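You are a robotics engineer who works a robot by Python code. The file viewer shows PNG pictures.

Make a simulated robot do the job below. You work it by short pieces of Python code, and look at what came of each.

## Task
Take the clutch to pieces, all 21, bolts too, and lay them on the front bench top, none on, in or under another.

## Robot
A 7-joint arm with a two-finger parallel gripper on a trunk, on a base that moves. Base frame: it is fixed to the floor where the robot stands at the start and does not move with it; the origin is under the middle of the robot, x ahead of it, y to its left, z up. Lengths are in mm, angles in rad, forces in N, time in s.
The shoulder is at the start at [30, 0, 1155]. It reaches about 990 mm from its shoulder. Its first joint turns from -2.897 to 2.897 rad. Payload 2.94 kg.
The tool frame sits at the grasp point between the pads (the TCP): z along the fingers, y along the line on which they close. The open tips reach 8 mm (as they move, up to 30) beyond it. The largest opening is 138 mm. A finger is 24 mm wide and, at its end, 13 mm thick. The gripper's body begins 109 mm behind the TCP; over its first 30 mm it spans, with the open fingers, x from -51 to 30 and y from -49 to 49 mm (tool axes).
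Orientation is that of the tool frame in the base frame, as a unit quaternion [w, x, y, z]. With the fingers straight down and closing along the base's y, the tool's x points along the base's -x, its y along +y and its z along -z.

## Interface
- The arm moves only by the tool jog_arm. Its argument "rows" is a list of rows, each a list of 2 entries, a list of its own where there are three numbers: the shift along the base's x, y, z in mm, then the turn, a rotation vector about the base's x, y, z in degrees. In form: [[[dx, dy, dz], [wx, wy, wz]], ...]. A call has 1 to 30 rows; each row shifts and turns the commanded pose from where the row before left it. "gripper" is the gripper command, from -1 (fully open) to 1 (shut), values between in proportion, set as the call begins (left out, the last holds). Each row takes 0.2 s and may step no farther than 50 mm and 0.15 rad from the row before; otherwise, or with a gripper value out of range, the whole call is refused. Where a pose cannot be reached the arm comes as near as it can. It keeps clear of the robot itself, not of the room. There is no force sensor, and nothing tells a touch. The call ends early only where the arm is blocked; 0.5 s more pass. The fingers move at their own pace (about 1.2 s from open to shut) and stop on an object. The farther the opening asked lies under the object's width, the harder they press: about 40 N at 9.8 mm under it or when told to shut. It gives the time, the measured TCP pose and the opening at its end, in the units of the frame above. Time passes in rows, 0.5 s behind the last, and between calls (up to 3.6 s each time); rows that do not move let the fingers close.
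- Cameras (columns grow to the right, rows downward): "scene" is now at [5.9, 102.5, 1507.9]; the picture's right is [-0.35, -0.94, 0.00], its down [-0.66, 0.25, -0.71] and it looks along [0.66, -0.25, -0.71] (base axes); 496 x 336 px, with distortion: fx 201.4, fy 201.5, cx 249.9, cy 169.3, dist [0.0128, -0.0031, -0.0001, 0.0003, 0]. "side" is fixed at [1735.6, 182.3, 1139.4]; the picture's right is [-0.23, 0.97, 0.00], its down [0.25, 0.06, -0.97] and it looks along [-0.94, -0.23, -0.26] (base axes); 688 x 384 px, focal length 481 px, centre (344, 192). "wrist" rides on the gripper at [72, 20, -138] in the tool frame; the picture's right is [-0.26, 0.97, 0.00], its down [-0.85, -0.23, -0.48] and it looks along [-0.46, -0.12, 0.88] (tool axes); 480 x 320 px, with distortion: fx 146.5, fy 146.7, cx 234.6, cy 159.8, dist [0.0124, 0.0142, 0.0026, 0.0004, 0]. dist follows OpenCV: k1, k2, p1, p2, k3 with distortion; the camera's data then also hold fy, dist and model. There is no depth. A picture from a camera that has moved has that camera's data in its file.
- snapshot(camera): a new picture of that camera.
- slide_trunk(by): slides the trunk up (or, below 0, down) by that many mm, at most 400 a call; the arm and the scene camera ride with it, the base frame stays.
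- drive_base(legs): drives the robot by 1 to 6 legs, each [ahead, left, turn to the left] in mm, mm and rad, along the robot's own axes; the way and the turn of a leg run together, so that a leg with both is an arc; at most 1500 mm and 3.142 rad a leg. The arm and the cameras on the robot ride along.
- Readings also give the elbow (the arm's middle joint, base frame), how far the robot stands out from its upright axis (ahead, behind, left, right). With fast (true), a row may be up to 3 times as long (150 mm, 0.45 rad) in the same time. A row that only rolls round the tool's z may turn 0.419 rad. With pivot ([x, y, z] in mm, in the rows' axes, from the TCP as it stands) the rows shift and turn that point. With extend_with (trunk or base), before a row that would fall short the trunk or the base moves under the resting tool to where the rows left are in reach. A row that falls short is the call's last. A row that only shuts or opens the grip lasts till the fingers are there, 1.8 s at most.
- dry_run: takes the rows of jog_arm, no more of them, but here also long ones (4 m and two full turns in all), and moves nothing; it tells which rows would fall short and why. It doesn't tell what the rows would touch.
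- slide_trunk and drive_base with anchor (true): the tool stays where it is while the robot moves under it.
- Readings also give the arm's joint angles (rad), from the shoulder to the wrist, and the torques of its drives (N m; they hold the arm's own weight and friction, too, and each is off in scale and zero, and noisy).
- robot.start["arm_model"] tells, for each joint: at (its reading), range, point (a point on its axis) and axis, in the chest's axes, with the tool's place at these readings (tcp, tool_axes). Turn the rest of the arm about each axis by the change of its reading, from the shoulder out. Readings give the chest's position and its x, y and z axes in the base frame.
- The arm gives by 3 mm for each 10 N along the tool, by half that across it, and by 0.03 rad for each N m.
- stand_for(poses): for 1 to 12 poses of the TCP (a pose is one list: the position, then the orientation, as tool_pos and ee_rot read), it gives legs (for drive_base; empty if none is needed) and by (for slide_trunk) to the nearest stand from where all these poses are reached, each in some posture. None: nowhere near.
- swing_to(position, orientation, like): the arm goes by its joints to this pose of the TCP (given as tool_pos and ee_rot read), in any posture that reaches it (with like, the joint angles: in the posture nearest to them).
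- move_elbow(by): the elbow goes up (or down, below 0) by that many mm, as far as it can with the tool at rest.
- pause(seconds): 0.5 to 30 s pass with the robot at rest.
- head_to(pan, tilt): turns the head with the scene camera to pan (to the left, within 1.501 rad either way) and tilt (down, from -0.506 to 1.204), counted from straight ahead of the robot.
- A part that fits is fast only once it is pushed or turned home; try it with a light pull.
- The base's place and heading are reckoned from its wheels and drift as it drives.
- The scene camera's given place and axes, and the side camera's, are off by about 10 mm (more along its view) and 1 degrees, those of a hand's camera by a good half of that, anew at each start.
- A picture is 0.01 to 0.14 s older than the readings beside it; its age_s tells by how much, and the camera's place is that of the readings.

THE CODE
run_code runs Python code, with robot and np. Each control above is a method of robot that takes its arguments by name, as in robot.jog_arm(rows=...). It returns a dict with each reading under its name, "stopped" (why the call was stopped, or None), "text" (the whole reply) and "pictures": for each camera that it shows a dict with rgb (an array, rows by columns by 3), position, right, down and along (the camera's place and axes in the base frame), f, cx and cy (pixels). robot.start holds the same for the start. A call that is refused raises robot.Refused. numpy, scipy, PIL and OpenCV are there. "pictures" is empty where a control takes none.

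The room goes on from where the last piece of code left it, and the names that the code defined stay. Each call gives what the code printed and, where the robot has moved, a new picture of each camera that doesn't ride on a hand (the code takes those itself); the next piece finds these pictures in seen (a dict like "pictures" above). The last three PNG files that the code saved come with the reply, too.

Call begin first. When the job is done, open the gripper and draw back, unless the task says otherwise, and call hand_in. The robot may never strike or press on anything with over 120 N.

Request:
begin()

```text
The code runs in /workdir/runs/start0.
t: 0.0
tool_pos: [429.2, 55.6, 1129.3]
ee_rot: [0.0, 0.0, 1.0, 0.0]
width: 137.8
joint angles: [-0.192, 0.096, -0.056, 1.888, 0.005, 1.159, 0.134]
joint torques: [0.04, -10.48, -0.51, -7.6, -0.01, 0.05, 0.0]
elbow: [97.1, 9.7, 1509.1]
trunk travel left (down, up): [-375.0, 79.0]
robot x, y, heading: [-3.5, 1.3, 0.0]
stands out: [480.0, 283.0, 283.0, 283.0]
chest position: [1.1, -0.0, 1155.6]
chest axes: [[1.0, 0.0, 0.0], [0.0, 1.0, 0.0], [0.0, 0.0, 1.0]]
head pan, tilt: [-0.361, 0.787]
at 0 s; pictures: scene, side
```

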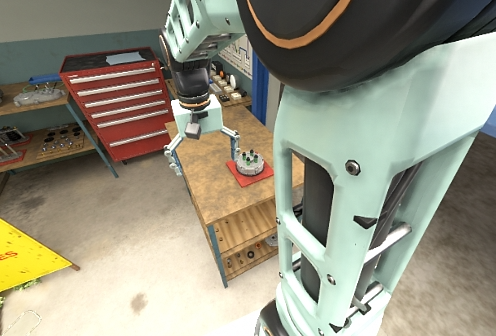

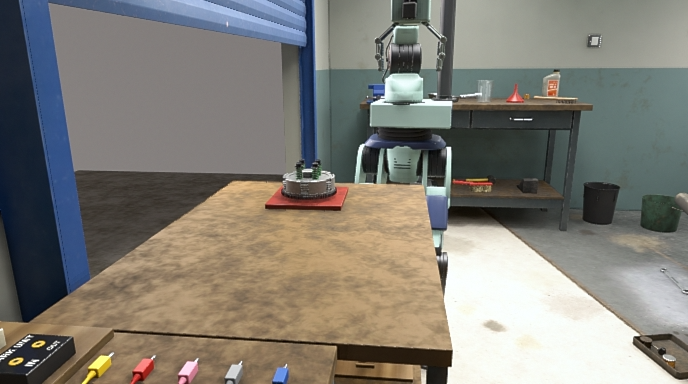

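```python
from PIL import Image
import cv2, json
s=robot.start
for k,v in s.items():
    if k not in('pictures','text'): print(k,v)
for c,p in s['pictures'].items():
    print(c,{k:v for k,v in p.items() if k!='rgb'})
def save(p,name,box=None,z=2):
    im=Image.fromarray(p['rgb'] if isinstance(p,dict) else p)
    if box: im=im.crop(box)
    im=im.resize((int(im.width*z),int(im.height*z)),Image.BICUBIC); im.save(name)
r=robot.snapshot(camera='wrist')
print({k:v for k,v in r['pictures']['wrist'].items() if k!='rgb'})
save(r['pictures']['wrist'],'w.png',z=2)
save(s['pictures']['side'],'s.png',(250,140,370,220),8)
save(s['pictures']['scene'],'c.png',(200,120,300,210),8)
```

```text
stopped None
t 0.0
tool_pos [429.2, 55.6, 1129.3]
ee_rot [0.0, 0.0, 1.0, 0.0]
width 137.8
joint angles [-0.192, 0.096, -0.056, 1.888, 0.005, 1.159, 0.134]
joint torques [0.04, -10.48, -0.51, -7.6, -0.01, 0.05, 0.0]
elbow [97.1, 9.7, 1509.1]
trunk travel left (down, up) [-375.0, 79.0]
robot x, y, heading [-3.5, 1.3, 0.0]
stands out [480.0, 283.0, 283.0, 283.0]
chest position [1.1, -0.0, 1155.6]
chest axes [[1.0, 0.0, 0.0], [0.0, 1.0, 0.0], [0.0, 0.0, 1.0]]
head pan, tilt [-0.361, 0.787]
arm_model {'at': [-0.19181, 0.09564, -0.0562, 1.88757, 0.00593, 1.15838, 0.13352], 'range': [[-2.86234, 2.86234], [-1.46608, 2.05949], [-2.56563, 2.56563], [0.03491, 2.56563], [-2.86234, 2.86234], [-2.00713, 2.00713], [-3.00197, 3.00197]], 'point': [[30.0, 0.0, -140.0], [30.0, 0.0, 0.0], [40.1, 2.0, 107.5], [97.5, 11.2, 355.1], [212.8, 26.8, 341.5], [428.9, 55.9, 246.2], [428.9, 55.9, 176.2]], 'axis': [[0.0, 0.0, -1.0], [-0.1907, 0.9817, 0.0], [0.0938, 0.0182, 0.9954], [-0.1355, 0.9908, -0.0054], [0.908, 0.122, -0.4008], [-0.1331, 0.9911, 0.0001], [0.0001, 0.0001, -1.0]], 'slides': [False, False, False, False, False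, False, False], 'tcp': [428.9, 55.9, -25.8], 'tool_axes': [[-1.0, 0.0, -0.0001], [0.0, 1.0, 0.0001], [0.0001, 0.0001, -1.0]]}
scene {'position': array([   5.9,  102.5, 1507.9]), 'right': array([-0.354 , -0.9353,  0.    ]), 'down': array([-0.6628,  0.2509, -0.7055]), 'along': array([ 0.6599, -0.2497, -0.7087]), 'f': 201.4, 'cx': 249.9, 'cy': 169.3, 'fy': 201.5, 'dist': array([ 0.0128, -0.0031, -0.0001,  0.0003,  0.    ]), 'model': 'radial', 'age_s': 0.049}
wrist {'position': array([ 356.3,   73.2, 1266.6]), 'right': array([ 2.621e-01,  9.651e-01, -3.000e-04]), 'down': array([ 0.8487, -0.2305,  0.476 ]), 'along': array([ 0.4593, -0.125 , -0.8795]), 'f': 146.5, 'cx': 234.6, 'cy': 159.8, 'fy': 146.7, 'dist': array([0.0124, 0.0142, 0.0026, 0.0004, 0.    ]), 'model': 'radial', 'age_s': 0.024}
side {'position': array([1735.6,  182.3, 1139.4]), 'right': array([-0.2349,  0.972 ,  0.    ]), 'down': array([ 0.2489,  0.0602, -0.9667]), 'along': array([-0.9396, -0.2271, -0.256 ]), 'f': 481.4, 'cx': 344.0, 'cy': 192.0, 'age_s': 0.093}
{'position': array([ 356.3,   73.2, 1266.6]), 'right': array([ 2.621e-01,  9.651e-01, -3.000e-04]), 'down': array([ 0.8487, -0.2305,  0.476 ]), 'along': array([ 0.4593, -0.125 , -0.8795]), 'f': 146.5, 'cx': 234.6, 'cy': 159.8, 'fy': 146.7, 'dist': array([0.0124, 0.0142, 0.0026, 0.0004, 0.    ]), 'model': 'radial', 'age_s': 0.024}
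at 0 s; pictures: w.png, s.png, c.png
```

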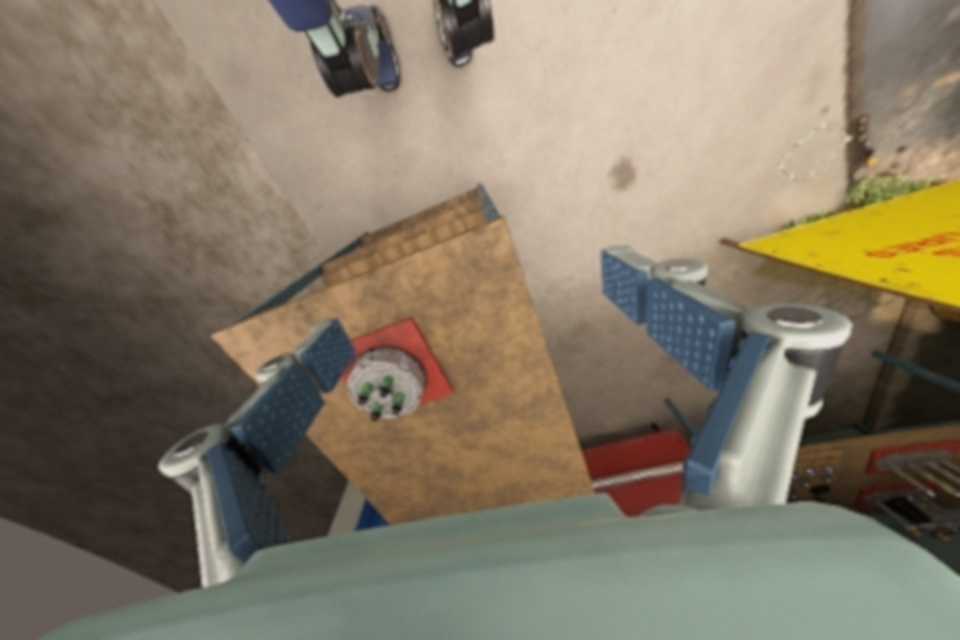

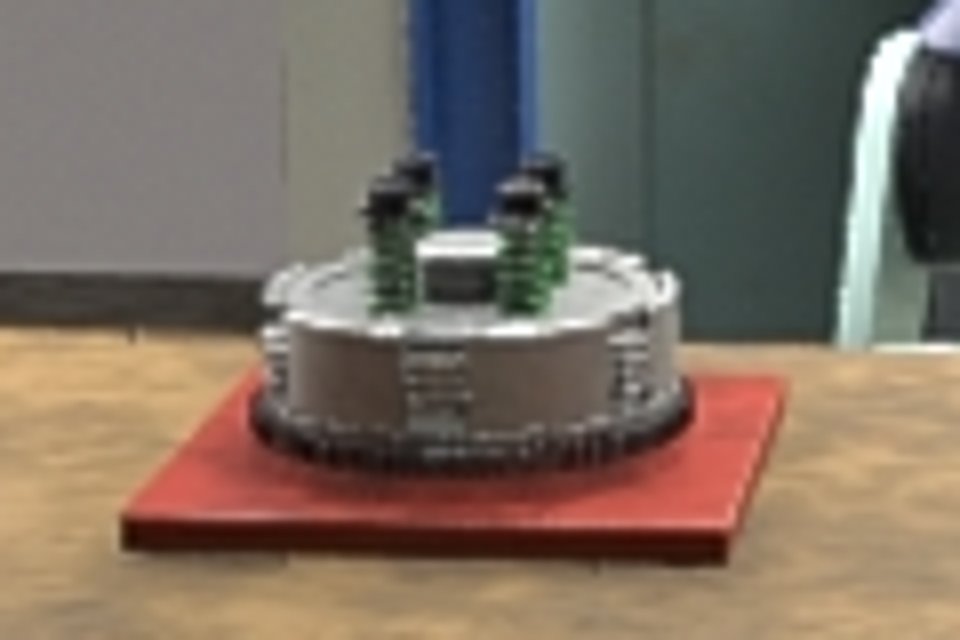

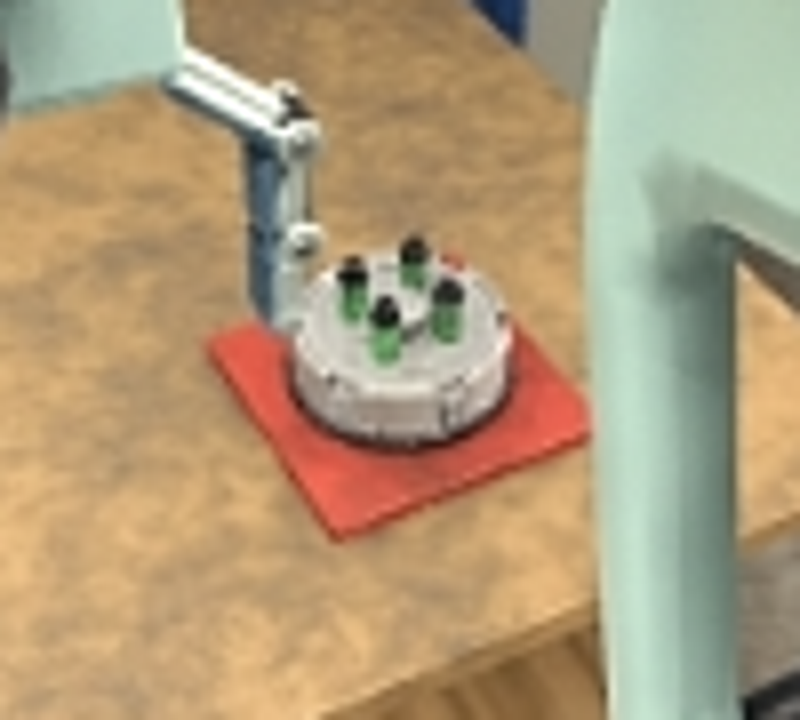

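```python
from scipy.spatial.transform import Rotation as Rot
import time
np.set_printoptions(precision=2,suppress=True,linewidth=160)
def Kd(p):
    return np.array([[p['f'],0,p['cx']],[0,p.get('fy',p['f']),p['cy']],[0,0,1.]]), np.array(p.get('dist',np.zeros(5)),float)
def camR(p):
    M=np.stack([p['right'],p['down'],p['along']],1)
    u,_,vt=np.linalg.svd(M); return u@vt
def ray(p,uv):
    K,d=Kd(p)
    n=cv2.undistortPoints(np.array(uv,float).reshape(-1,1,2),K,d).reshape(-1,2)
    v=np.c_[n,np.ones(len(n))]@camR(p).T
    v/=np.linalg.norm(v,axis=1)[:,None]
    return v[0] if np.ndim(uv)==1 else v
def proj(p,X):
    K,d=Kd(p); Xc=(np.array(X,float).reshape(-1,3)-p['position'])@camR(p)
    uv=cv2.projectPoints(Xc,np.zeros(3),np.zeros(3),K,d)[0].reshape(-1,2)
    return uv[0] if np.ndim(X)==1 else uv
def onz(p,uv,z):
    v=ray(p,uv); t=(z-p['position'][2])/v[...,2]
    return p['position']+v*(t[...,None] if v.ndim>1 else t)
def tri(obs):
    A=np.zeros((3,3));b=np.zeros(3)
    for p,uv in obs:
        v=ray(p,uv);M=np.eye(3)-np.outer(v,v);A+=M;b+=M@p['position']
    X=np.linalg.solve(A,b)
    return X,[np.round(proj(p,X)-uv,1) for p,uv in obs]
W0=r['pictures']['wrist'];S0=s['pictures']['side'];C0=s['pictures']['scene']
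print('corner near-left',tri([(W0,(252,109)),(S0,(424,184)),(C0,(205,224))]))
print('corner near-right',tri([(W0,(107,167)),(S0,(230,181))]))
print('mat near-left',tri([(W0,(206.5,159)),(S0,(348.5,187.3)),(C0,(242.2,187.3))]))
print('mat far-left',tri([(W0,(227,196)),(S0,(341.3,206)),(C0,(226,163))]))
print('nut',tri([(W0,(191,197)),(S0,(308,170.5)),(C0,(250,158))]))
for uv in [(452,350),(452,362),(60,305),(300,340),(230,181),(424,184)]:
    print(uv,onz(S0,uv,840))
```

```text
corner near-left (array([437.  , 106.66, 821.07]), [array([ 1.1, -1.4]), array([4.5, 0.7]), array([ 3.9, -2.3])])
corner near-right (array([ 504.26, -448.03,  811.02]), [array([-1.9,  1.1]), array([1.5, 1.6])])
mat near-left (array([555.37, -79.57, 827.12]), [array([ 0.1, -0.7]), array([4.3, 1.8]), array([ 2.2, -2.1])])
mat far-left (array([729.08, -56.57, 828.95]), [array([ 0.6, -0.7]), array([4.6, 1.7]), array([ 2.3, -1.8])])
nut (array([ 655.34, -157.18,  888.69]), [array([1.2, 0.4]), array([4.3, 2. ]), array([ 2.7, -1.4])])
(452, 350) [1260.03  187.9   840.  ]
(452, 362) [1282.32  188.43  840.  ]
(60, 305) [1275.23 -305.22  840.  ]
(300, 340) [1280.12   21.33  840.  ]
(230, 181) [ 597.04 -404.65  840.  ]
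(424, 184) [509.41  99.26 840.  ]
at 0 s; pictures: none, as the robot has not moved
```

```python
import pickle
class G: pass
g=G(); g.last=r; g.log=[]
def q2R(q): return Rot.from_quat([q[1],q[2],q[3],q[0]])
def R2q(R): q=R.as_quat(); return [q[3],q[0],q[1],q[2]]
RD=q2R([0,0,1,0])
def Rz(a): return Rot.from_euler('z',a,degrees=True)
def down(yaw): return Rz(yaw)*RD
def upd(r):
    if 'tool_pos' in r: g.last=r
    return r
g.last=s
def pos(): return np.array(g.last['tool_pos'],float)
def ori(): return q2R(g.last['ee_rot'])
def yaw():
    y=ori().apply([0,1,0]); return np.degrees(np.arctan2(-y[0],y[1]))
def stat(t=''):
    r=g.last; z=ori().apply([0,0,1])
    print(t,'pos',pos(),'yaw %.1f'%yaw(),'z',np.round(z*1000),'w',r['width'],'stop',r['stopped'],'t',r['t'])
def jog(rows,grip=None,**k):
    rows=[[list(map(float,a)),list(map(float,b))] for a,b in rows]
    if grip is not None: k['gripper']=float(grip)
    r=upd(robot.jog_arm(rows=rows,**k))
    if r['stopped']: print('STOPPED',r['stopped'])
    return r
def mkrows(dp,dR,step=40,astep=8):
    rv=np.degrees(dR.as_rotvec())
    n=int(max(1,np.ceil(np.linalg.norm(dp)/step),np.ceil(np.linalg.norm(rv)/astep)))
    return [[np.array(dp)/n,rv/n]]*n
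def goto(p,R=None,step=40,astep=8,grip=None):
    R=ori() if R is None else R
    rows=mkrows(np.array(p,float)-pos(),R*ori().inv(),step,astep)
    for i in range(0,len(rows),30):
        r=jog(rows[i:i+30],grip)
        if r['stopped']: break
    return r
def snap(c='wrist'):
    r=robot.snapshot(camera=c); p=r['pictures'][c]
    p['tp']=pos(); p['tR']=ori(); p['w']=g.last['width']
    return p
print(r.keys())
r=goto([640,-160,1020],down(0)); print(r['text']); print(r['pictures'].keys())
A=[snap()]; save(A[-1],'w.png',z=2)
```

```text
dict_keys(['stopped', 'text', 'taken', 'pictures'])
t: 2.3
tool_pos: [639.2, -160.1, 1020.7]
ee_rot: [-0.002, 0.0, 1.0, 0.001]
width: 137.8
joint angles: [0.19, 0.836, -0.131, 1.066, 0.105, 1.251, -0.312]
joint torques: [-0.34, -20.91, -1.6, -7.57, -0.13, 0.01, 0.1]
elbow: [312.7, -59.4, 1373.4]
joints allow a turn about the tool's z of: [3.665, -2.967]
trunk travel left (down, up): [-375.0, 79.0]
robot x, y, heading: [-3.5, 1.3, 0.0]
stands out: [691.0, 283.0, 283.0, 283.0]
chest position: [0.8, 0.2, 1155.6]
chest axes: [[1.0, 0.0, 0.0003], [0.0, 1.0, -0.0002], [-0.0003, 0.0002, 1.0]]
head pan, tilt: [-0.361, 0.787]
dict_keys([])
at 2 s; pictures: scene, side, w.png
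```

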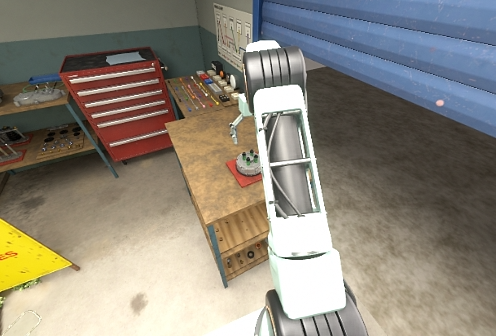

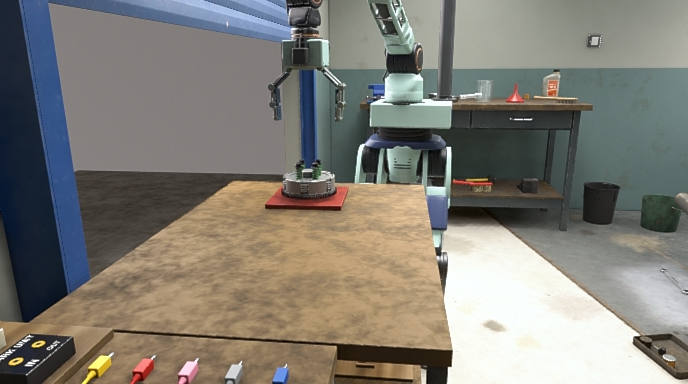

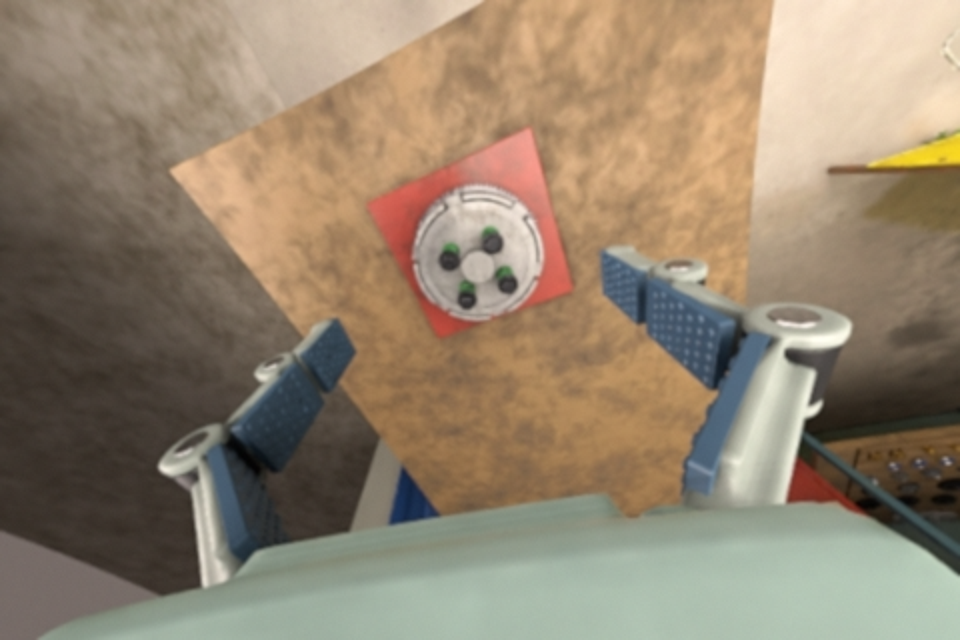

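```python
def crop(p,X,half=50,z=6):
    uv=proj(p,X); u,v=int(round(uv[0])),int(round(uv[1]))
    im=Image.fromarray(p['rgb']).crop((u-half,v-half,u+half,v+half)).resize((2*half*z,2*half*z),Image.BICUBIC)
    return im,(u-half,v-half)
def mosaic(ims,name,cols=3):
    w,h=ims[0].size; n=len(ims); rows=(n+cols-1)//cols
    M=Image.new('RGB',(w*min(cols,n),h*rows))
    for i,im in enumerate(ims): M.paste(im,((i%cols)*w,(i//cols)*h))
    M.save(name)
for yw in [0,60,120,-60,-120]:
    if yw==-60: goto([650,-160,960],down(0))
    goto([650,-160,950],down(yw),astep=8); stat(); A.append(snap())
goto([650,-160,950],down(0));stat()
ims=[crop(p,[655,-160,885],65,4) for p in A]
print([o for _,o in ims])
mosaic([i for i,_ in ims],'m.png')
```

```text
pos [ 651.8 -160.4  948.5] yaw 0.1 z [    4.     0. -1000.] w 137.8 stop None t 3.2
 pos [ 649.6 -159.4  950.2] yaw 60.1 z [    4.    -2. -1000.] w 137.8 stop None t 5.2
 pos [ 648.5 -160.   951. ] yaw 120.0 z [   -2.     1. -1000.] w 137.8 stop None t 7.1
 pos [ 648.9 -161.8  949.1] yaw -60.3 z [   -3.     2. -1000.] w 137.8 stop None t 12.5
 pos [ 649.2 -158.9  951.1] yaw -119.7 z [   -3.     1. -1000.] w 137.8 stop None t 14.6
 pos [ 650.6 -160.5  947.7] yaw 0.2 z [   -2.    -2. -1000.] w 137.8 stop None t 18.1
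[(172, 69), (171, 76), (167, 77), (165, 73), (174, 73), (171, 71)]
at 18 s; pictures: scene, side, m.png
```

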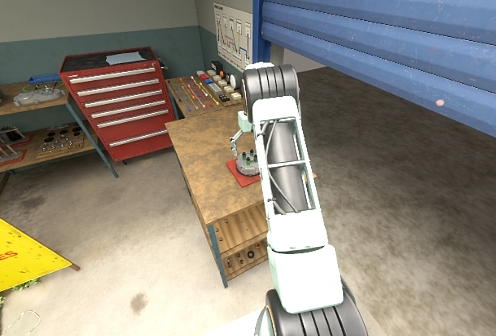

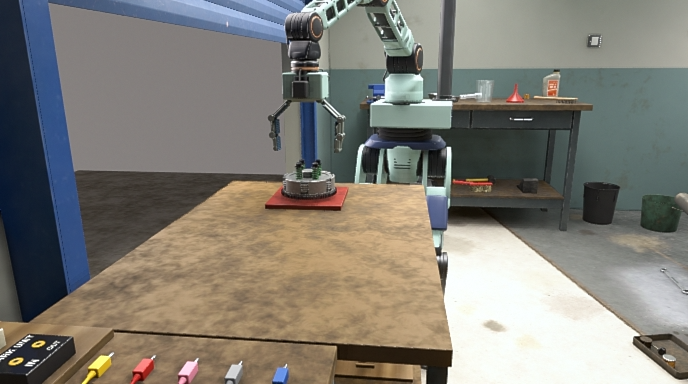

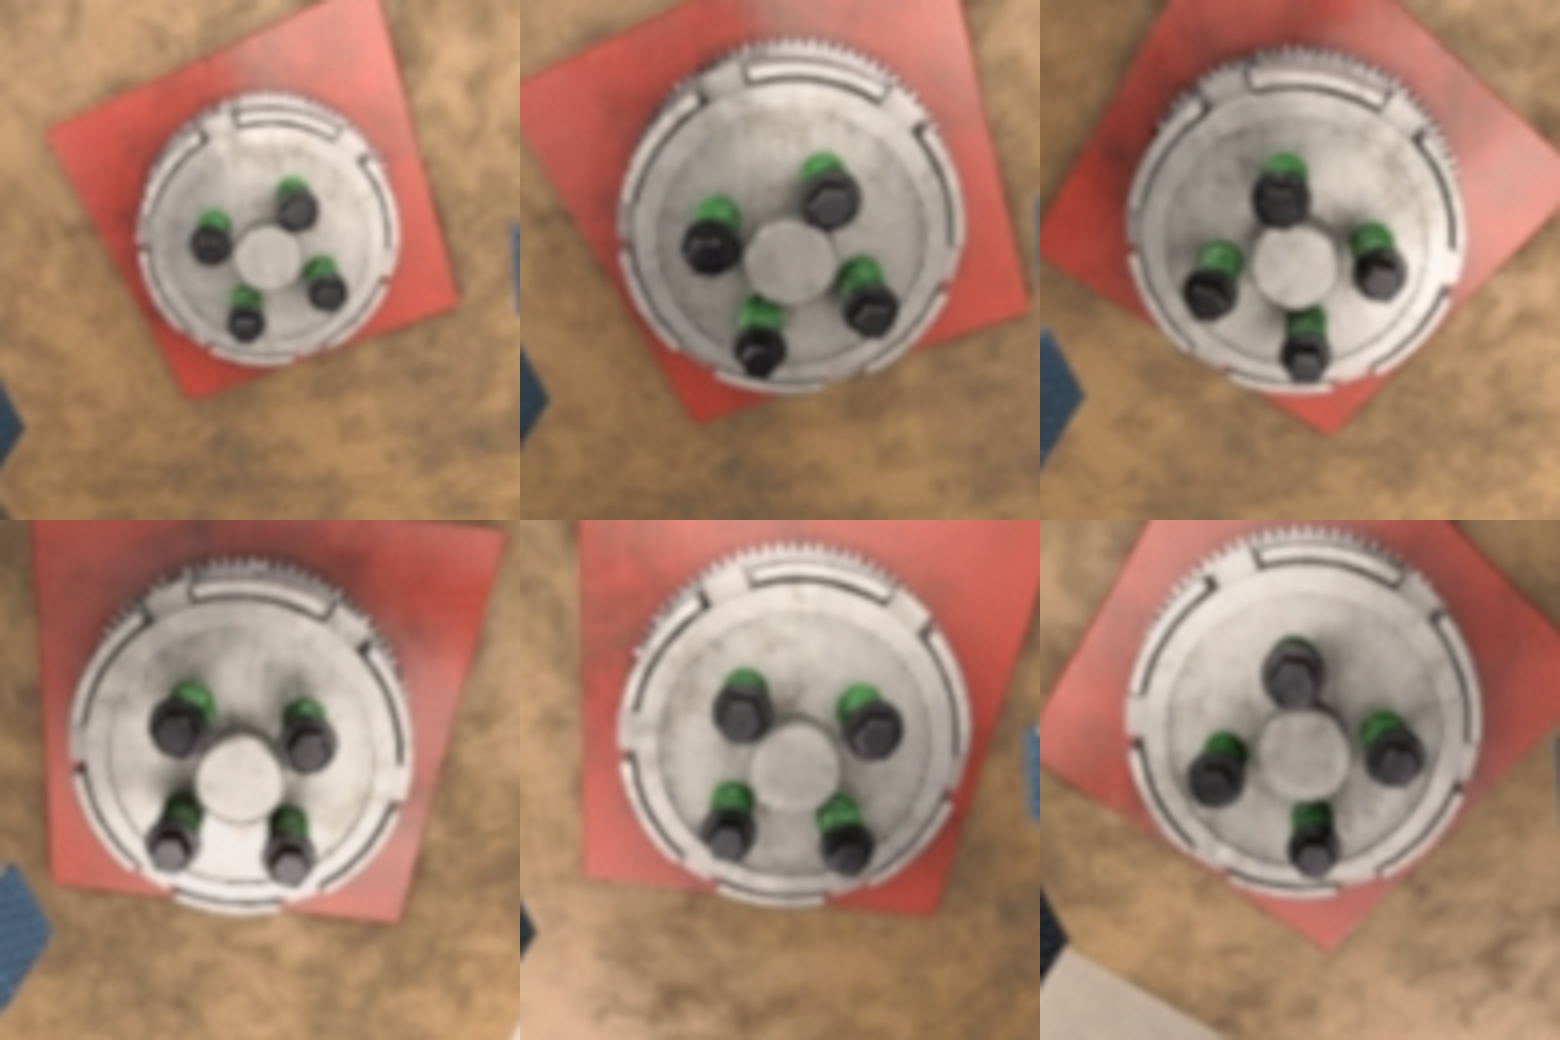

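```python
def Ry(a): return Rot.from_euler('y',a,degrees=True)
def Rx(a): return Rot.from_euler('x',a,degrees=True)
B=[]
# tilt so that the fingers point ahead; the camera (robot side) comes lower
for P,R in [([650,-160,960],Ry(-20)*RD),([650,-160,960],Rx(30)*RD),([650,-160,960],Rx(-30)*RD),([650,-160,960],Ry(20)*RD)]:
    goto(P,R); stat(); B.append(snap())
goto([650,-160,960],RD)
goto([720,-160,950],RD); stat(); B.append(snap())
goto([700,0,950],RD); stat(); B.append(snap())
goto([700,0,900],Rx(-30)*down(-90)); stat(); B.append(snap())
ims=[crop(p,[655,-160,870],65,4) for p in B]
print([o for _,o in ims])
mosaic([i for i,_ in ims],'m.png')
save(B[-1],'w.png')
```

```text
pos [ 650.  -160.2  961.4] yaw 0.1 z [ 343.    0. -939.] w 137.8 stop None t 19.2
 pos [ 652.7 -159.6  959.6] yaw 0.1 z [  -2.  502. -865.] w 137.8 stop None t 20.6
 pos [ 649.2 -160.9  959.4] yaw -0.3 z [   7. -500. -866.] w 137.8 stop None t 22.7
 pos [ 649.9 -160.5  960.7] yaw 0.6 z [-285.  -89. -954.] w 137.8 stop None t 24.2
 pos [ 721.7 -160.1  947.9] yaw -0.1 z [   -2.    -4. -1000.] w 137.8 stop None t 26.8
 pos [698.1  -1.3 950.5] yaw -0.1 z [    0.     2. -1000.] w 137.8 stop None t 28.2
 pos [700.1   0.6 899.8] yaw -89.9 z [   5. -500. -866.] w 137.8 stop None t 31.1
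[(166, 52), (143, 80), (200, 67), (180, 86), (157, 25), (65, 70), (164, 126)]
at 31 s; pictures: scene, side, m.png, w.png
```

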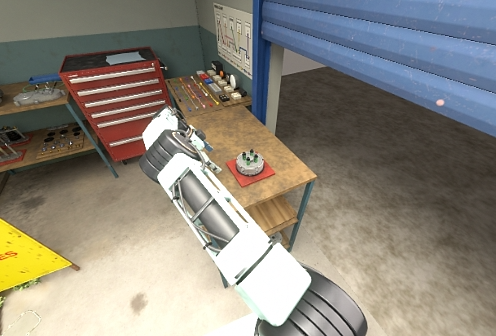

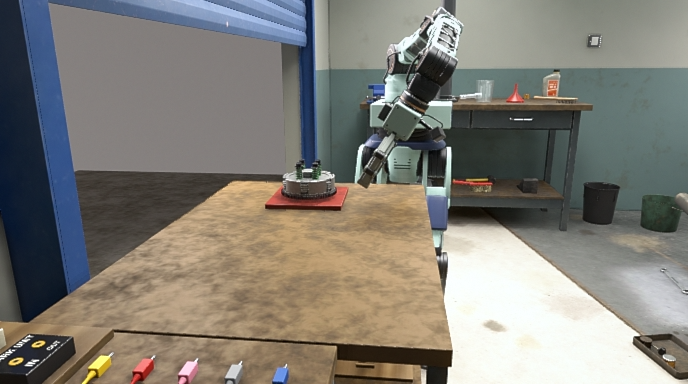

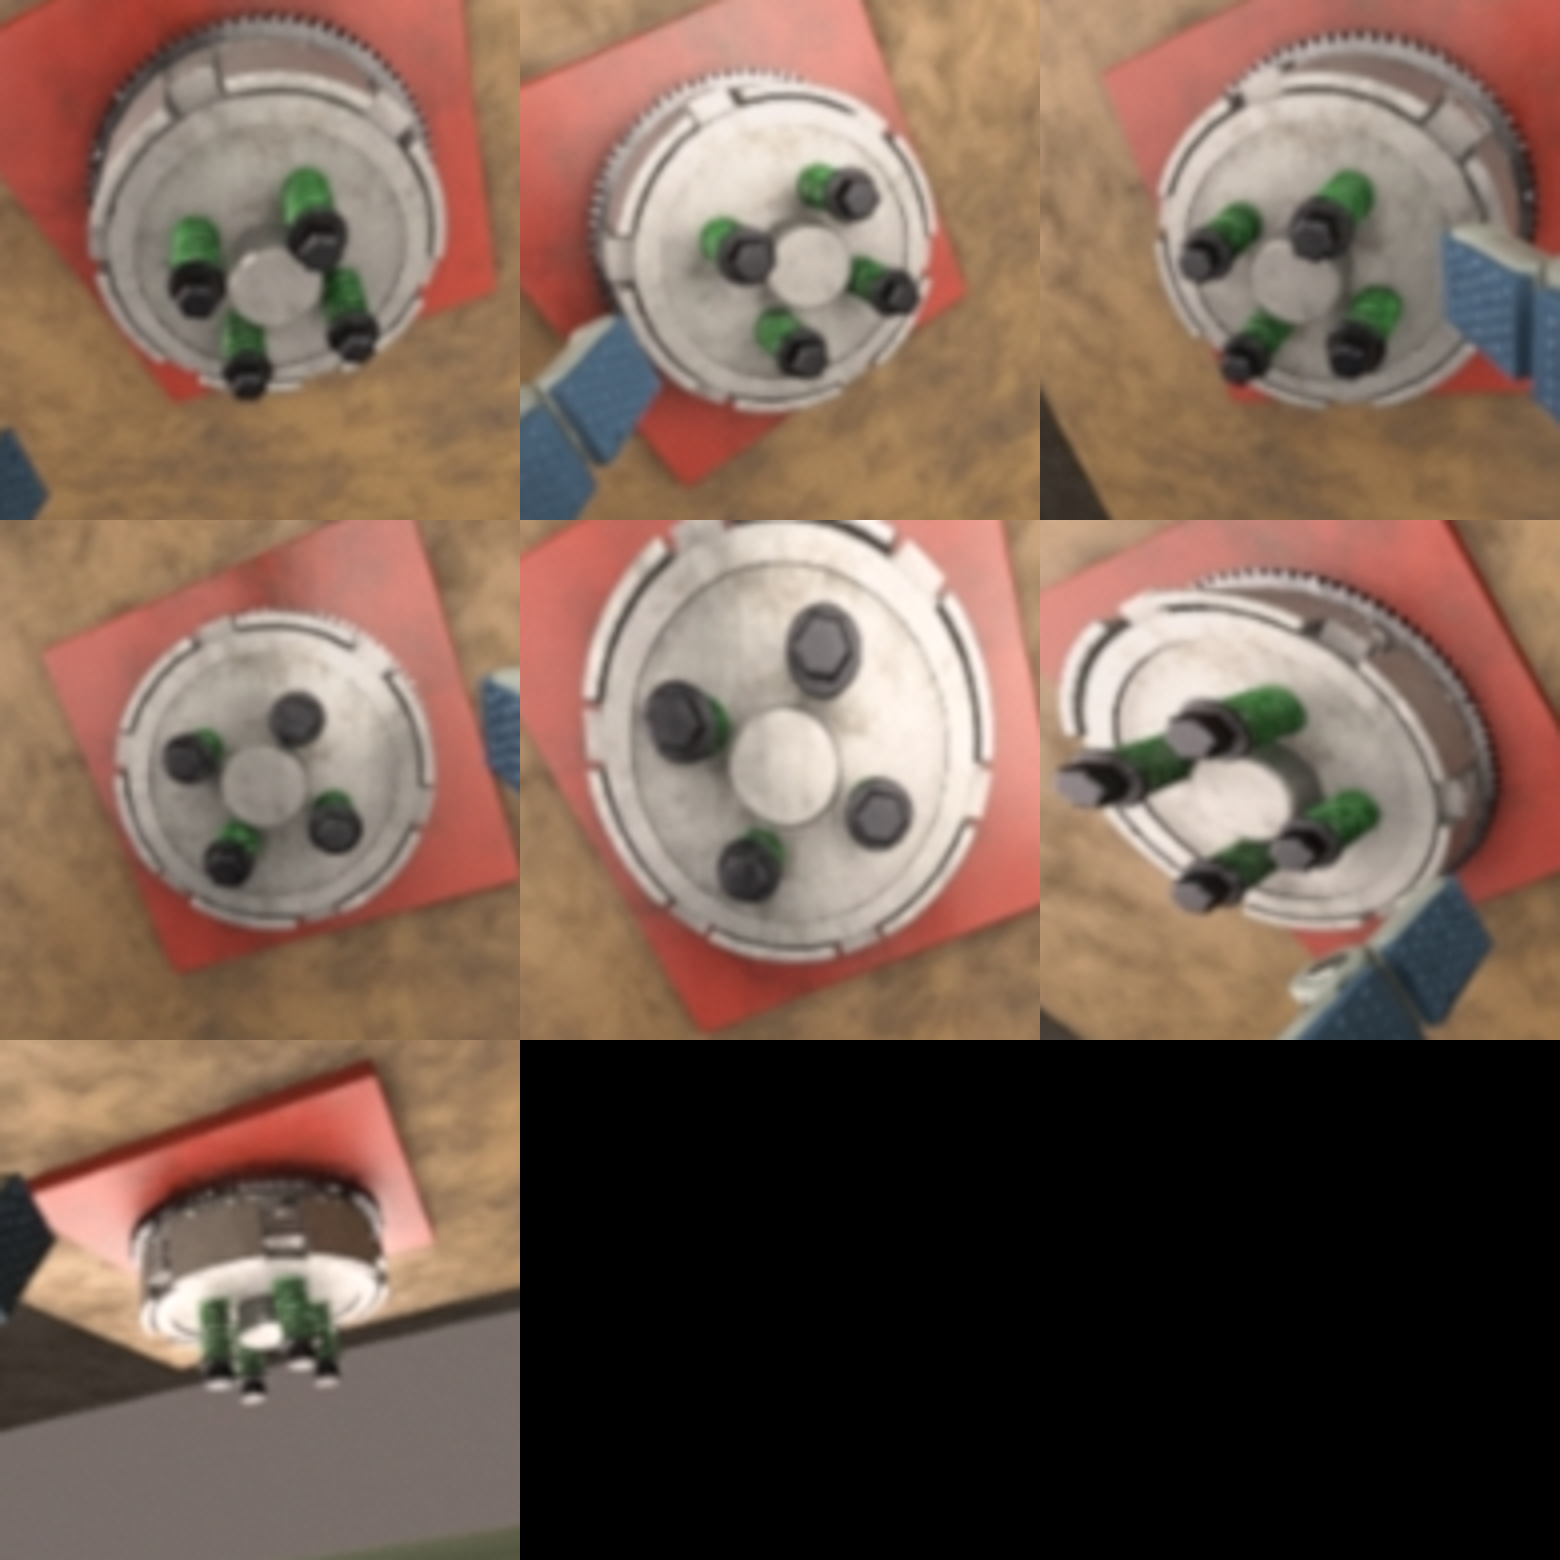

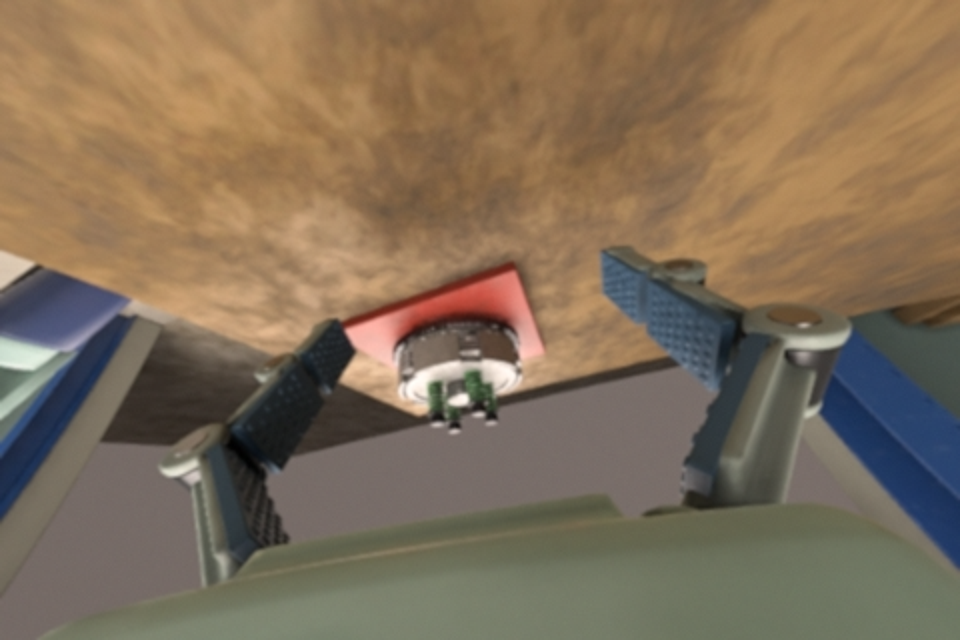

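```python
from scipy.optimize import least_squares
goto([700,0,980],down(-90)); goto([680,-60,980],down(0))
g.mount=np.zeros(6)
def cal(p,m=None):
    m=g.mount if m is None else m
    q=dict(p); R=camR(p)@Rot.from_rotvec(m[3:]).as_matrix()
    q['position']=p['position']+p['tR'].apply(m[:3])
    q['right'],q['down'],q['along']=R.T
    return q
def ortho(p,z,x0,x1,y0,y1,res=1.0,interp=cv2.INTER_CUBIC):
    # picture: up = +x, left = +y
    xs=np.arange(x1,x0,-res); ys=np.arange(y1,y0,-res)
    X,Y=np.meshgrid(xs,ys,indexing='ij'); P=np.stack([X,Y,np.full_like(X,z,dtype=float)],-1).reshape(-1,3)
    K,d=Kd(p); Xc=(P-p['position'])@camR(p)
    zc=np.maximum(Xc[:,2],1e-3); a=Xc[:,0]/zc; b=Xc[:,1]/zc; r2=a*a+b*b
    f=1+d[0]*r2+d[1]*r2*r2
    u=K[0,0]*(a*f+2*d[2]*a*b+d[3]*(r2+2*a*a))+K[0,2]; v=K[1,1]*(b*f+d[2]*(r2+2*b*b)+2*d[3]*a*b)+K[1,2]
    u[Xc[:,2]<1]=-10
    u=u.reshape(X.shape).astype(np.float32); v=v.reshape(X.shape).astype(np.float32)
    return cv2.remap(p['rgb'],u,v,interp),u,v
def benchmask(im):
    h=cv2.cvtColor(im,cv2.COLOR_RGB2HSV)
    return ((h[...,0]>=9)&(h[...,0]<=22)&(h[...,1]>60)&(h[...,2]>40)).astype(np.uint8)
ALL=A+B
def match(pics,z,m,box=(470,950,-430,110),res=1.5,hw=16,sr=10):
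    O=[]
    for p in pics:
        q=cal(p,m); im,u,v=ortho(q,z,*box,res)
        gr=cv2.cvtColor(im,cv2.COLOR_RGB2GRAY).astype(np.float32)
        gr=cv2.GaussianBlur(gr,(0,0),1.0)-cv2.GaussianBlur(gr,(0,0),6)
        mk=cv2.erode(cv2.morphologyEx(benchmask(im),cv2.MORPH_CLOSE,np.ones((3,3))),np.ones((2*hw+9,2*hw+9)),borderValue=0)
        O.append((gr,mk,u,v))
    tr=[]; H,Wd=O[0][0].shape; e=hw+sr+1
    for i in range(e,H-e,14):
        for j in range(e,Wd-e,14):
            ok=[k for k in range(len(O)) if O[k][1][i,j]]
            if len(ok)<3: continue
            sc=[abs((O[k][2][i+1,j]-O[k][2][i,j])*(O[k][3][i,j+1]-O[k][3][i,j])-(O[k][3][i+1,j]-O[k][3][i,j])*(O[k][2][i,j+1]-O[k][2][i,j])) for k in ok]
            k0=ok[int(np.argmax(sc))]; T=O[k0][0][i-hw:i+hw+1,j-hw:j+hw+1]
            t=[(k0,O[k0][2][i,j],O[k0][3][i,j])]
            for k,s_ in zip(ok,sc):
                if k==k0 or s_<0.2: continue
                c=cv2.matchTemplate(O[k][0][i-hw-sr:i+hw+sr+1,j-hw-sr:j+hw+sr+1],T,cv2.TM_CCOEFF_NORMED)
                a,b=np.unravel_index(c.argmax(),c.shape)
                if c[a,b]<0.75 or a in(0,2*sr) or b in(0,2*sr): continue
                da=0.5*(c[a-1,b]-c[a+1,b])/(c[a-1,b]-2*c[a,b]+c[a+1,b]); db=0.5*(c[a,b-1]-c[a,b+1])/(c[a,b-1]-2*c[a,b]+c[a,b+1])
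                ii,jj=i+a-sr+da,j+b-sr+db
                t.append((k,cv2.getRectSubPix(O[k][2],(1,1),(float(jj),float(ii)))[0,0],cv2.getRectSubPix(O[k][3],(1,1),(float(jj),float(ii)))[0,0]))
            if len(t)>=3: tr.append(t)
    return tr
def solve(pics,tr,x0,perpose=True):
    ti=np.concatenate([[i]*len(t) for i,t in enumerate(tr)]); ob=np.array([o for t in tr for o in t]); k=ob[:,0].astype(int); cnt=np.bincount(ti)
    n=len(pics)
    def f(x):
        P=np.zeros((len(ob),3))
        for j,p in enumerate(pics):
            sel=k==j
            if sel.any():
                mm=x[:6]+(x[7+6*j:13+6*j] if perpose else 0)
                P[sel]=onz(cal(p,mm),ob[sel,1:],x[6])
        M=np.stack([np.bincount(ti,P[:,a])/cnt for a in (0,1)],1)
        res=(P[:,:2]-M[ti]).ravel()/1.0
        pri=np.r_[x[:3]/6,x[3:6]/0.012]
        if perpose: pri=np.r_[pri,(x[7:].reshape(-1,6)/[.3,.3,.3,.002,.002,.002]).ravel()]
        return np.r_[res,pri*2]
    xx=np.r_[x0[:7],np.zeros(6*n if perpose else 0)]
    o=least_squares(f,xx,loss='soft_l1',x_scale=np.r_[[1,1,1,.005,.005,.005,1],np.tile([1,1,1,.005,.005,.005],n if perpose else 0)],max_nfev=30)
    print('n',len(tr),len(ob),np.bincount(k,minlength=n),'rms',np.sqrt(np.mean(o.fun[:2*len(ob)]**2)),'mount',o.x[:3],np.degrees(o.x[3:6]),'z',o.x[6])
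    return o.x
x=np.r_[np.zeros(6),820]
for it in range(3):
    tr=match(ALL,x[6],x[:6]); x=solve(ALL,tr,x,perpose=it==2)
print(x[7:].reshape(-1,6)*[1,1,1,1000,1000,1000])
```

```text
n 254 1599 [143 157 150 118 120 105  70 152  94 130 136 139  85] rms 0.6302160861038527 mount [-8.58 -1.02  6.41] [-0.03  0.02  0.1 ] z 819.8018633428202
n 255 1605 [156 155 147 115 109 102  93 155  97 133 130 136  77] rms 0.6424459463924594 mount [-8.59 -1.12  6.55] [-0.04  0.04  0.1 ] z 819.7505528280834
n 255 1604 [156 155 147 115 108 102  93 155  97 133 130 136  77] rms 0.1792312183012595 mount [-7.81 -0.83  6.06] [-0.13  0.08  0.06] z 820.0754373970807
[[-0.07  0.03  0.04 -0.4   0.82  1.94]
 [-0.47  0.    0.2  -0.6   0.35 -0.51]
 [-0.08  0.   -0.06 -1.26  1.   -1.18]
 [ 0.01  0.02  0.03  0.52 -0.22 -1.47]
 [ 0.02  0.02  0.56  2.21 -0.07  0.12]
 [ 0.15 -0.   -0.78  0.84 -3.81  0.37]
 [ 0.08  0.05 -1.19 -1.94  0.62 -0.39]
 [ 0.1  -0.11 -0.2   0.36  0.03  0.45]
 [-0.03 -0.04  0.33  0.34 -0.82  0.65]
 [ 0.08 -0.   -0.8  -0.33 -0.6   0.51]
 [ 0.09 -0.08  0.1   0.22 -1.83 -0.44]
 [-0.04  0.33  0.1   1.6   2.02  0.96]
 [-0.12 -0.06 -0.   -2.49  0.19 -0.81]]
at 35 s; pictures: scene, side
```

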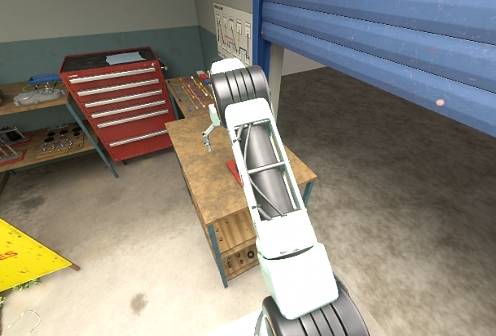

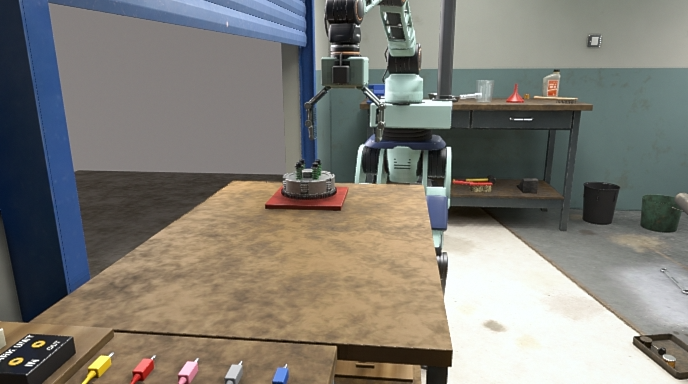

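```python
g.mount=x[:6].copy(); ZB=820.0
CP=[cal(p,x[:6]+x[7+6*j:13+6*j]) for j,p in enumerate(ALL)]
offA=[(172, 69), (171, 76), (167, 77), (165, 73), (174, 73), (171, 71)]
offB=[(166, 52), (143, 80), (200, 67), (180, 86), (157, 25), (65, 70), (164, 126)]
def mp(j,X,Y):
    o=(offA+offB)[j]; return (CP[j],(o[0]+((X%520)+0.5)/4-0.5,o[1]+((Y%520)+0.5)/4-0.5))
print('boss',tri([mp(1,791,262),mp(2,1295,266),mp(3,240,780),mp(4,794,768),mp(5,1302,755),mp(6,274,287),mp(7,808,265),mp(10,784,766),mp(12,261,1335)]))
print('b0',tri([mp(1,832,205),mp(6,319,250),mp(7,858,196),mp(8,1313,235),mp(10,824,650),mp(11,1194,734)]))
print('b1',tri([mp(1,873,319),mp(6,356,347),mp(7,900,293),mp(8,1352,360),mp(10,880,816),mp(11,1294,851)]))
print('b2',tri([mp(1,759,358),mp(6,249,383),mp(7,808,356),mp(8,1239,365),mp(10,746,876),mp(11,1193,892)]))
print('b3',tri([mp(1,708,252),mp(6,196,301),mp(7,754,259),mp(8,1201,261),mp(10,675,722),mp(11,1083,786)]))
print('mat',tri([mp(0,49,131),mp(8,1102,75),mp(9,45,655)]),tri([mp(0,197,402),mp(1,702,424),mp(7,690,487),mp(10,708,1035),mp(9,181,973)]),tri([mp(0,459,301),mp(1,1029,305),mp(7,966,294),mp(6,497,292)]))
from PIL import ImageDraw
def oview(p,z,cx,cy,half=80,res=0.25,grid=10,marks=()):
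    im,_,_=ortho(p,z,cx-half,cx+half,cy-half,cy+half,res)
    im=Image.fromarray(im); d=ImageDraw.Draw(im); n=im.width
    for k in range(-int(half//grid),int(half//grid)+1):
        t=(half-k*grid)/res
        d.line([(t,0),(t,6)],fill='yellow'); d.line([(0,t),(6,t)],fill='yellow')
        if k%2==0: d.text((t-8,8),str(int(round(cy+k*grid))),fill='yellow'); d.text((8,t-5),str(int(round(cx+k*grid))),fill='yellow')
    for m in marks:
        u=(cy+half-m[1])/res; v=(cx+half-m[0])/res; rr=(m[2] if len(m)>2 else 0.6)/res
        d.ellipse([u-rr,v-rr,u+rr,v+rr],outline='cyan')
    return im
mosaic([oview(CP[j],868,650,-155) for j in (10,9,6,3)],'m.png',2)
```

```text
boss (array([ 658.53, -156.18,  893.64]), [array([-0. , -0.2]), array([0.4, 0.1]), array([0.4, 0.6]), array([-0.3,  0.1]), array([-0.3,  0.7]), array([ 0. , -0.6]), array([ 0., -0.]), array([-0.1, -0.5]), array([ 1.9, -0.2])])
b0 (array([ 637.21, -138.85,  914.02]), [array([0.1, 0.1]), array([ 0.3, -0.5]), array([0. , 0.3]), array([-0.3,  0.5]), array([-0.9, -1.4]), array([0.9, 0.3])])
b1 (array([ 676.13, -133.93,  914.37]), [array([ 0.3, -0.2]), array([ 0.3, -0.4]), array([0.5, 1. ]), array([-1.1, -0.5]), array([-0.3, -0.4]), array([ 0.6, -0.1])])
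b2 (array([ 680.67, -172.88,  914.2 ]), [array([ 0.3, -0.1]), array([-0.1, -0. ]), array([0.1, 0.6]), array([-0.5,  0.3]), array([-0.4, -1. ]), array([ 0.9, -0.1])])
b3 (array([ 641.99, -177.52,  914.57]), [array([0.5, 0.6]), array([ 0.5, -0.8]), array([-0.1,  0.3]), array([-1.1,  0.4]), array([-0.4, -0.8]), array([ 1. , -0.2])])
mat (array([ 585.03, -250.56,  834.99]), [array([-0.2,  0.5]), array([0.5, 0.3]), array([-0.2, -0.8])]) (array([ 758.82, -229.41,  830.84]), [array([-0.7, -0.2]), array([-0.2, -0.1]), array([ 0.5, -0.3]), array([ 0.4, -0. ]), array([0.1, 0.5])]) (array([732.77, -59.88, 835.45]), [array([-0.3,  0.5]), array([0., 1.]), array([ 0.3, -0.8]), array([-0.1, -0.8])])
at 35 s; pictures: m.png
```

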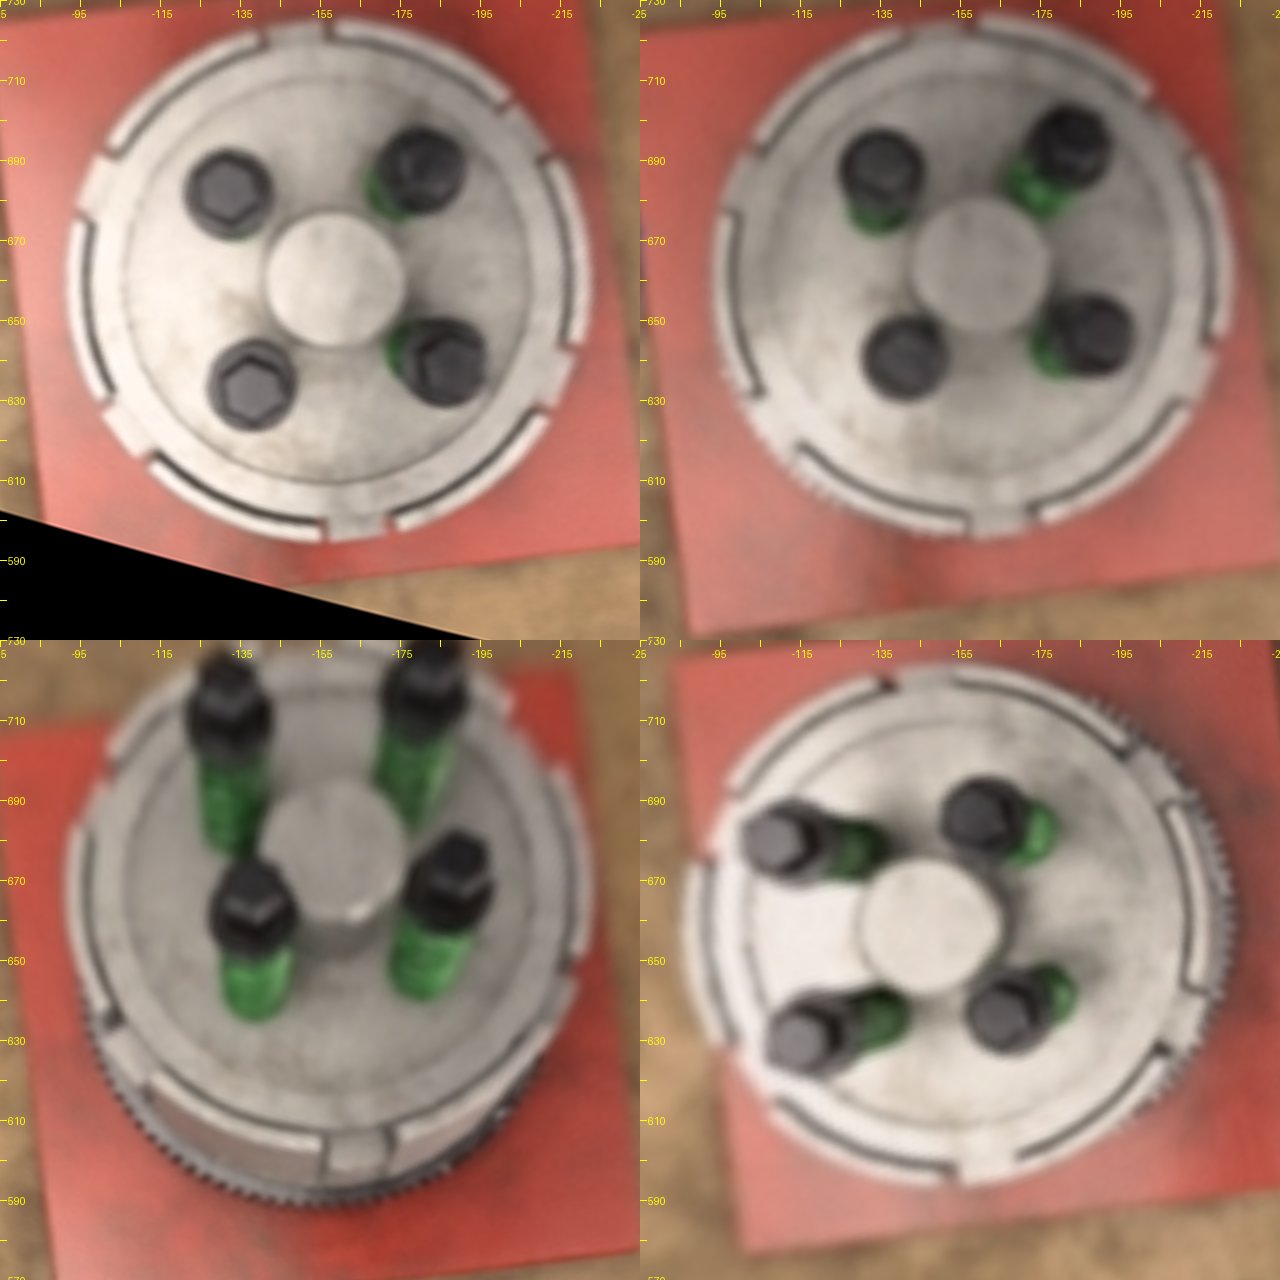

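```python
Z=[[0,0,0],[0,0,0]]
def grip(v):
    return jog([Z],grip=v)
goto([700,0,930],down(0))
F=[]
for v in [-1,-0.75,-0.5,0,0.5,0.7,0.85,1]:
    grip(v); stat(v); F.append(snap())
ims=[Image.fromarray(p['rgb']).crop((140,80,340,220)).resize((800,560),Image.BICUBIC) for p in F]
mosaic(ims[:4],'m.png',2); mosaic(ims[4:],'m2.png',2)
```

```text
-1 pos [699.3   0.5 928.3] yaw -0.5 z [   -0.    -2. -1000.] w 137.8 stop None t 36.4
-0.75 pos [699.4   0.5 928.3] yaw -0.5 z [   -0.    -2. -1000.] w 120.6 stop None t 37.2
-0.5 pos [699.3   0.5 928.3] yaw -0.5 z [   -0.    -2. -1000.] w 104.4 stop None t 37.9
0 pos [699.4   0.5 928.3] yaw -0.5 z [   -0.    -2. -1000.] w 68.6 stop None t 38.8
0.5 pos [699.4   0.5 928.3] yaw -0.5 z [   -0.    -2. -1000.] w 34.8 stop None t 39.5
0.7 pos [699.4   0.5 928.3] yaw -0.5 z [   -0.    -2. -1000.] w 20.8 stop None t 40.2
0.85 pos [699.4   0.5 928.3] yaw -0.5 z [   -0.    -2. -1000.] w 10.2 stop None t 40.8
1 pos [699.3   0.5 928.3] yaw -0.5 z [   -0.    -2. -1000.] w 0.0 stop None t 41.3
at 41 s; pictures: scene, side, m.png, m2.png
```

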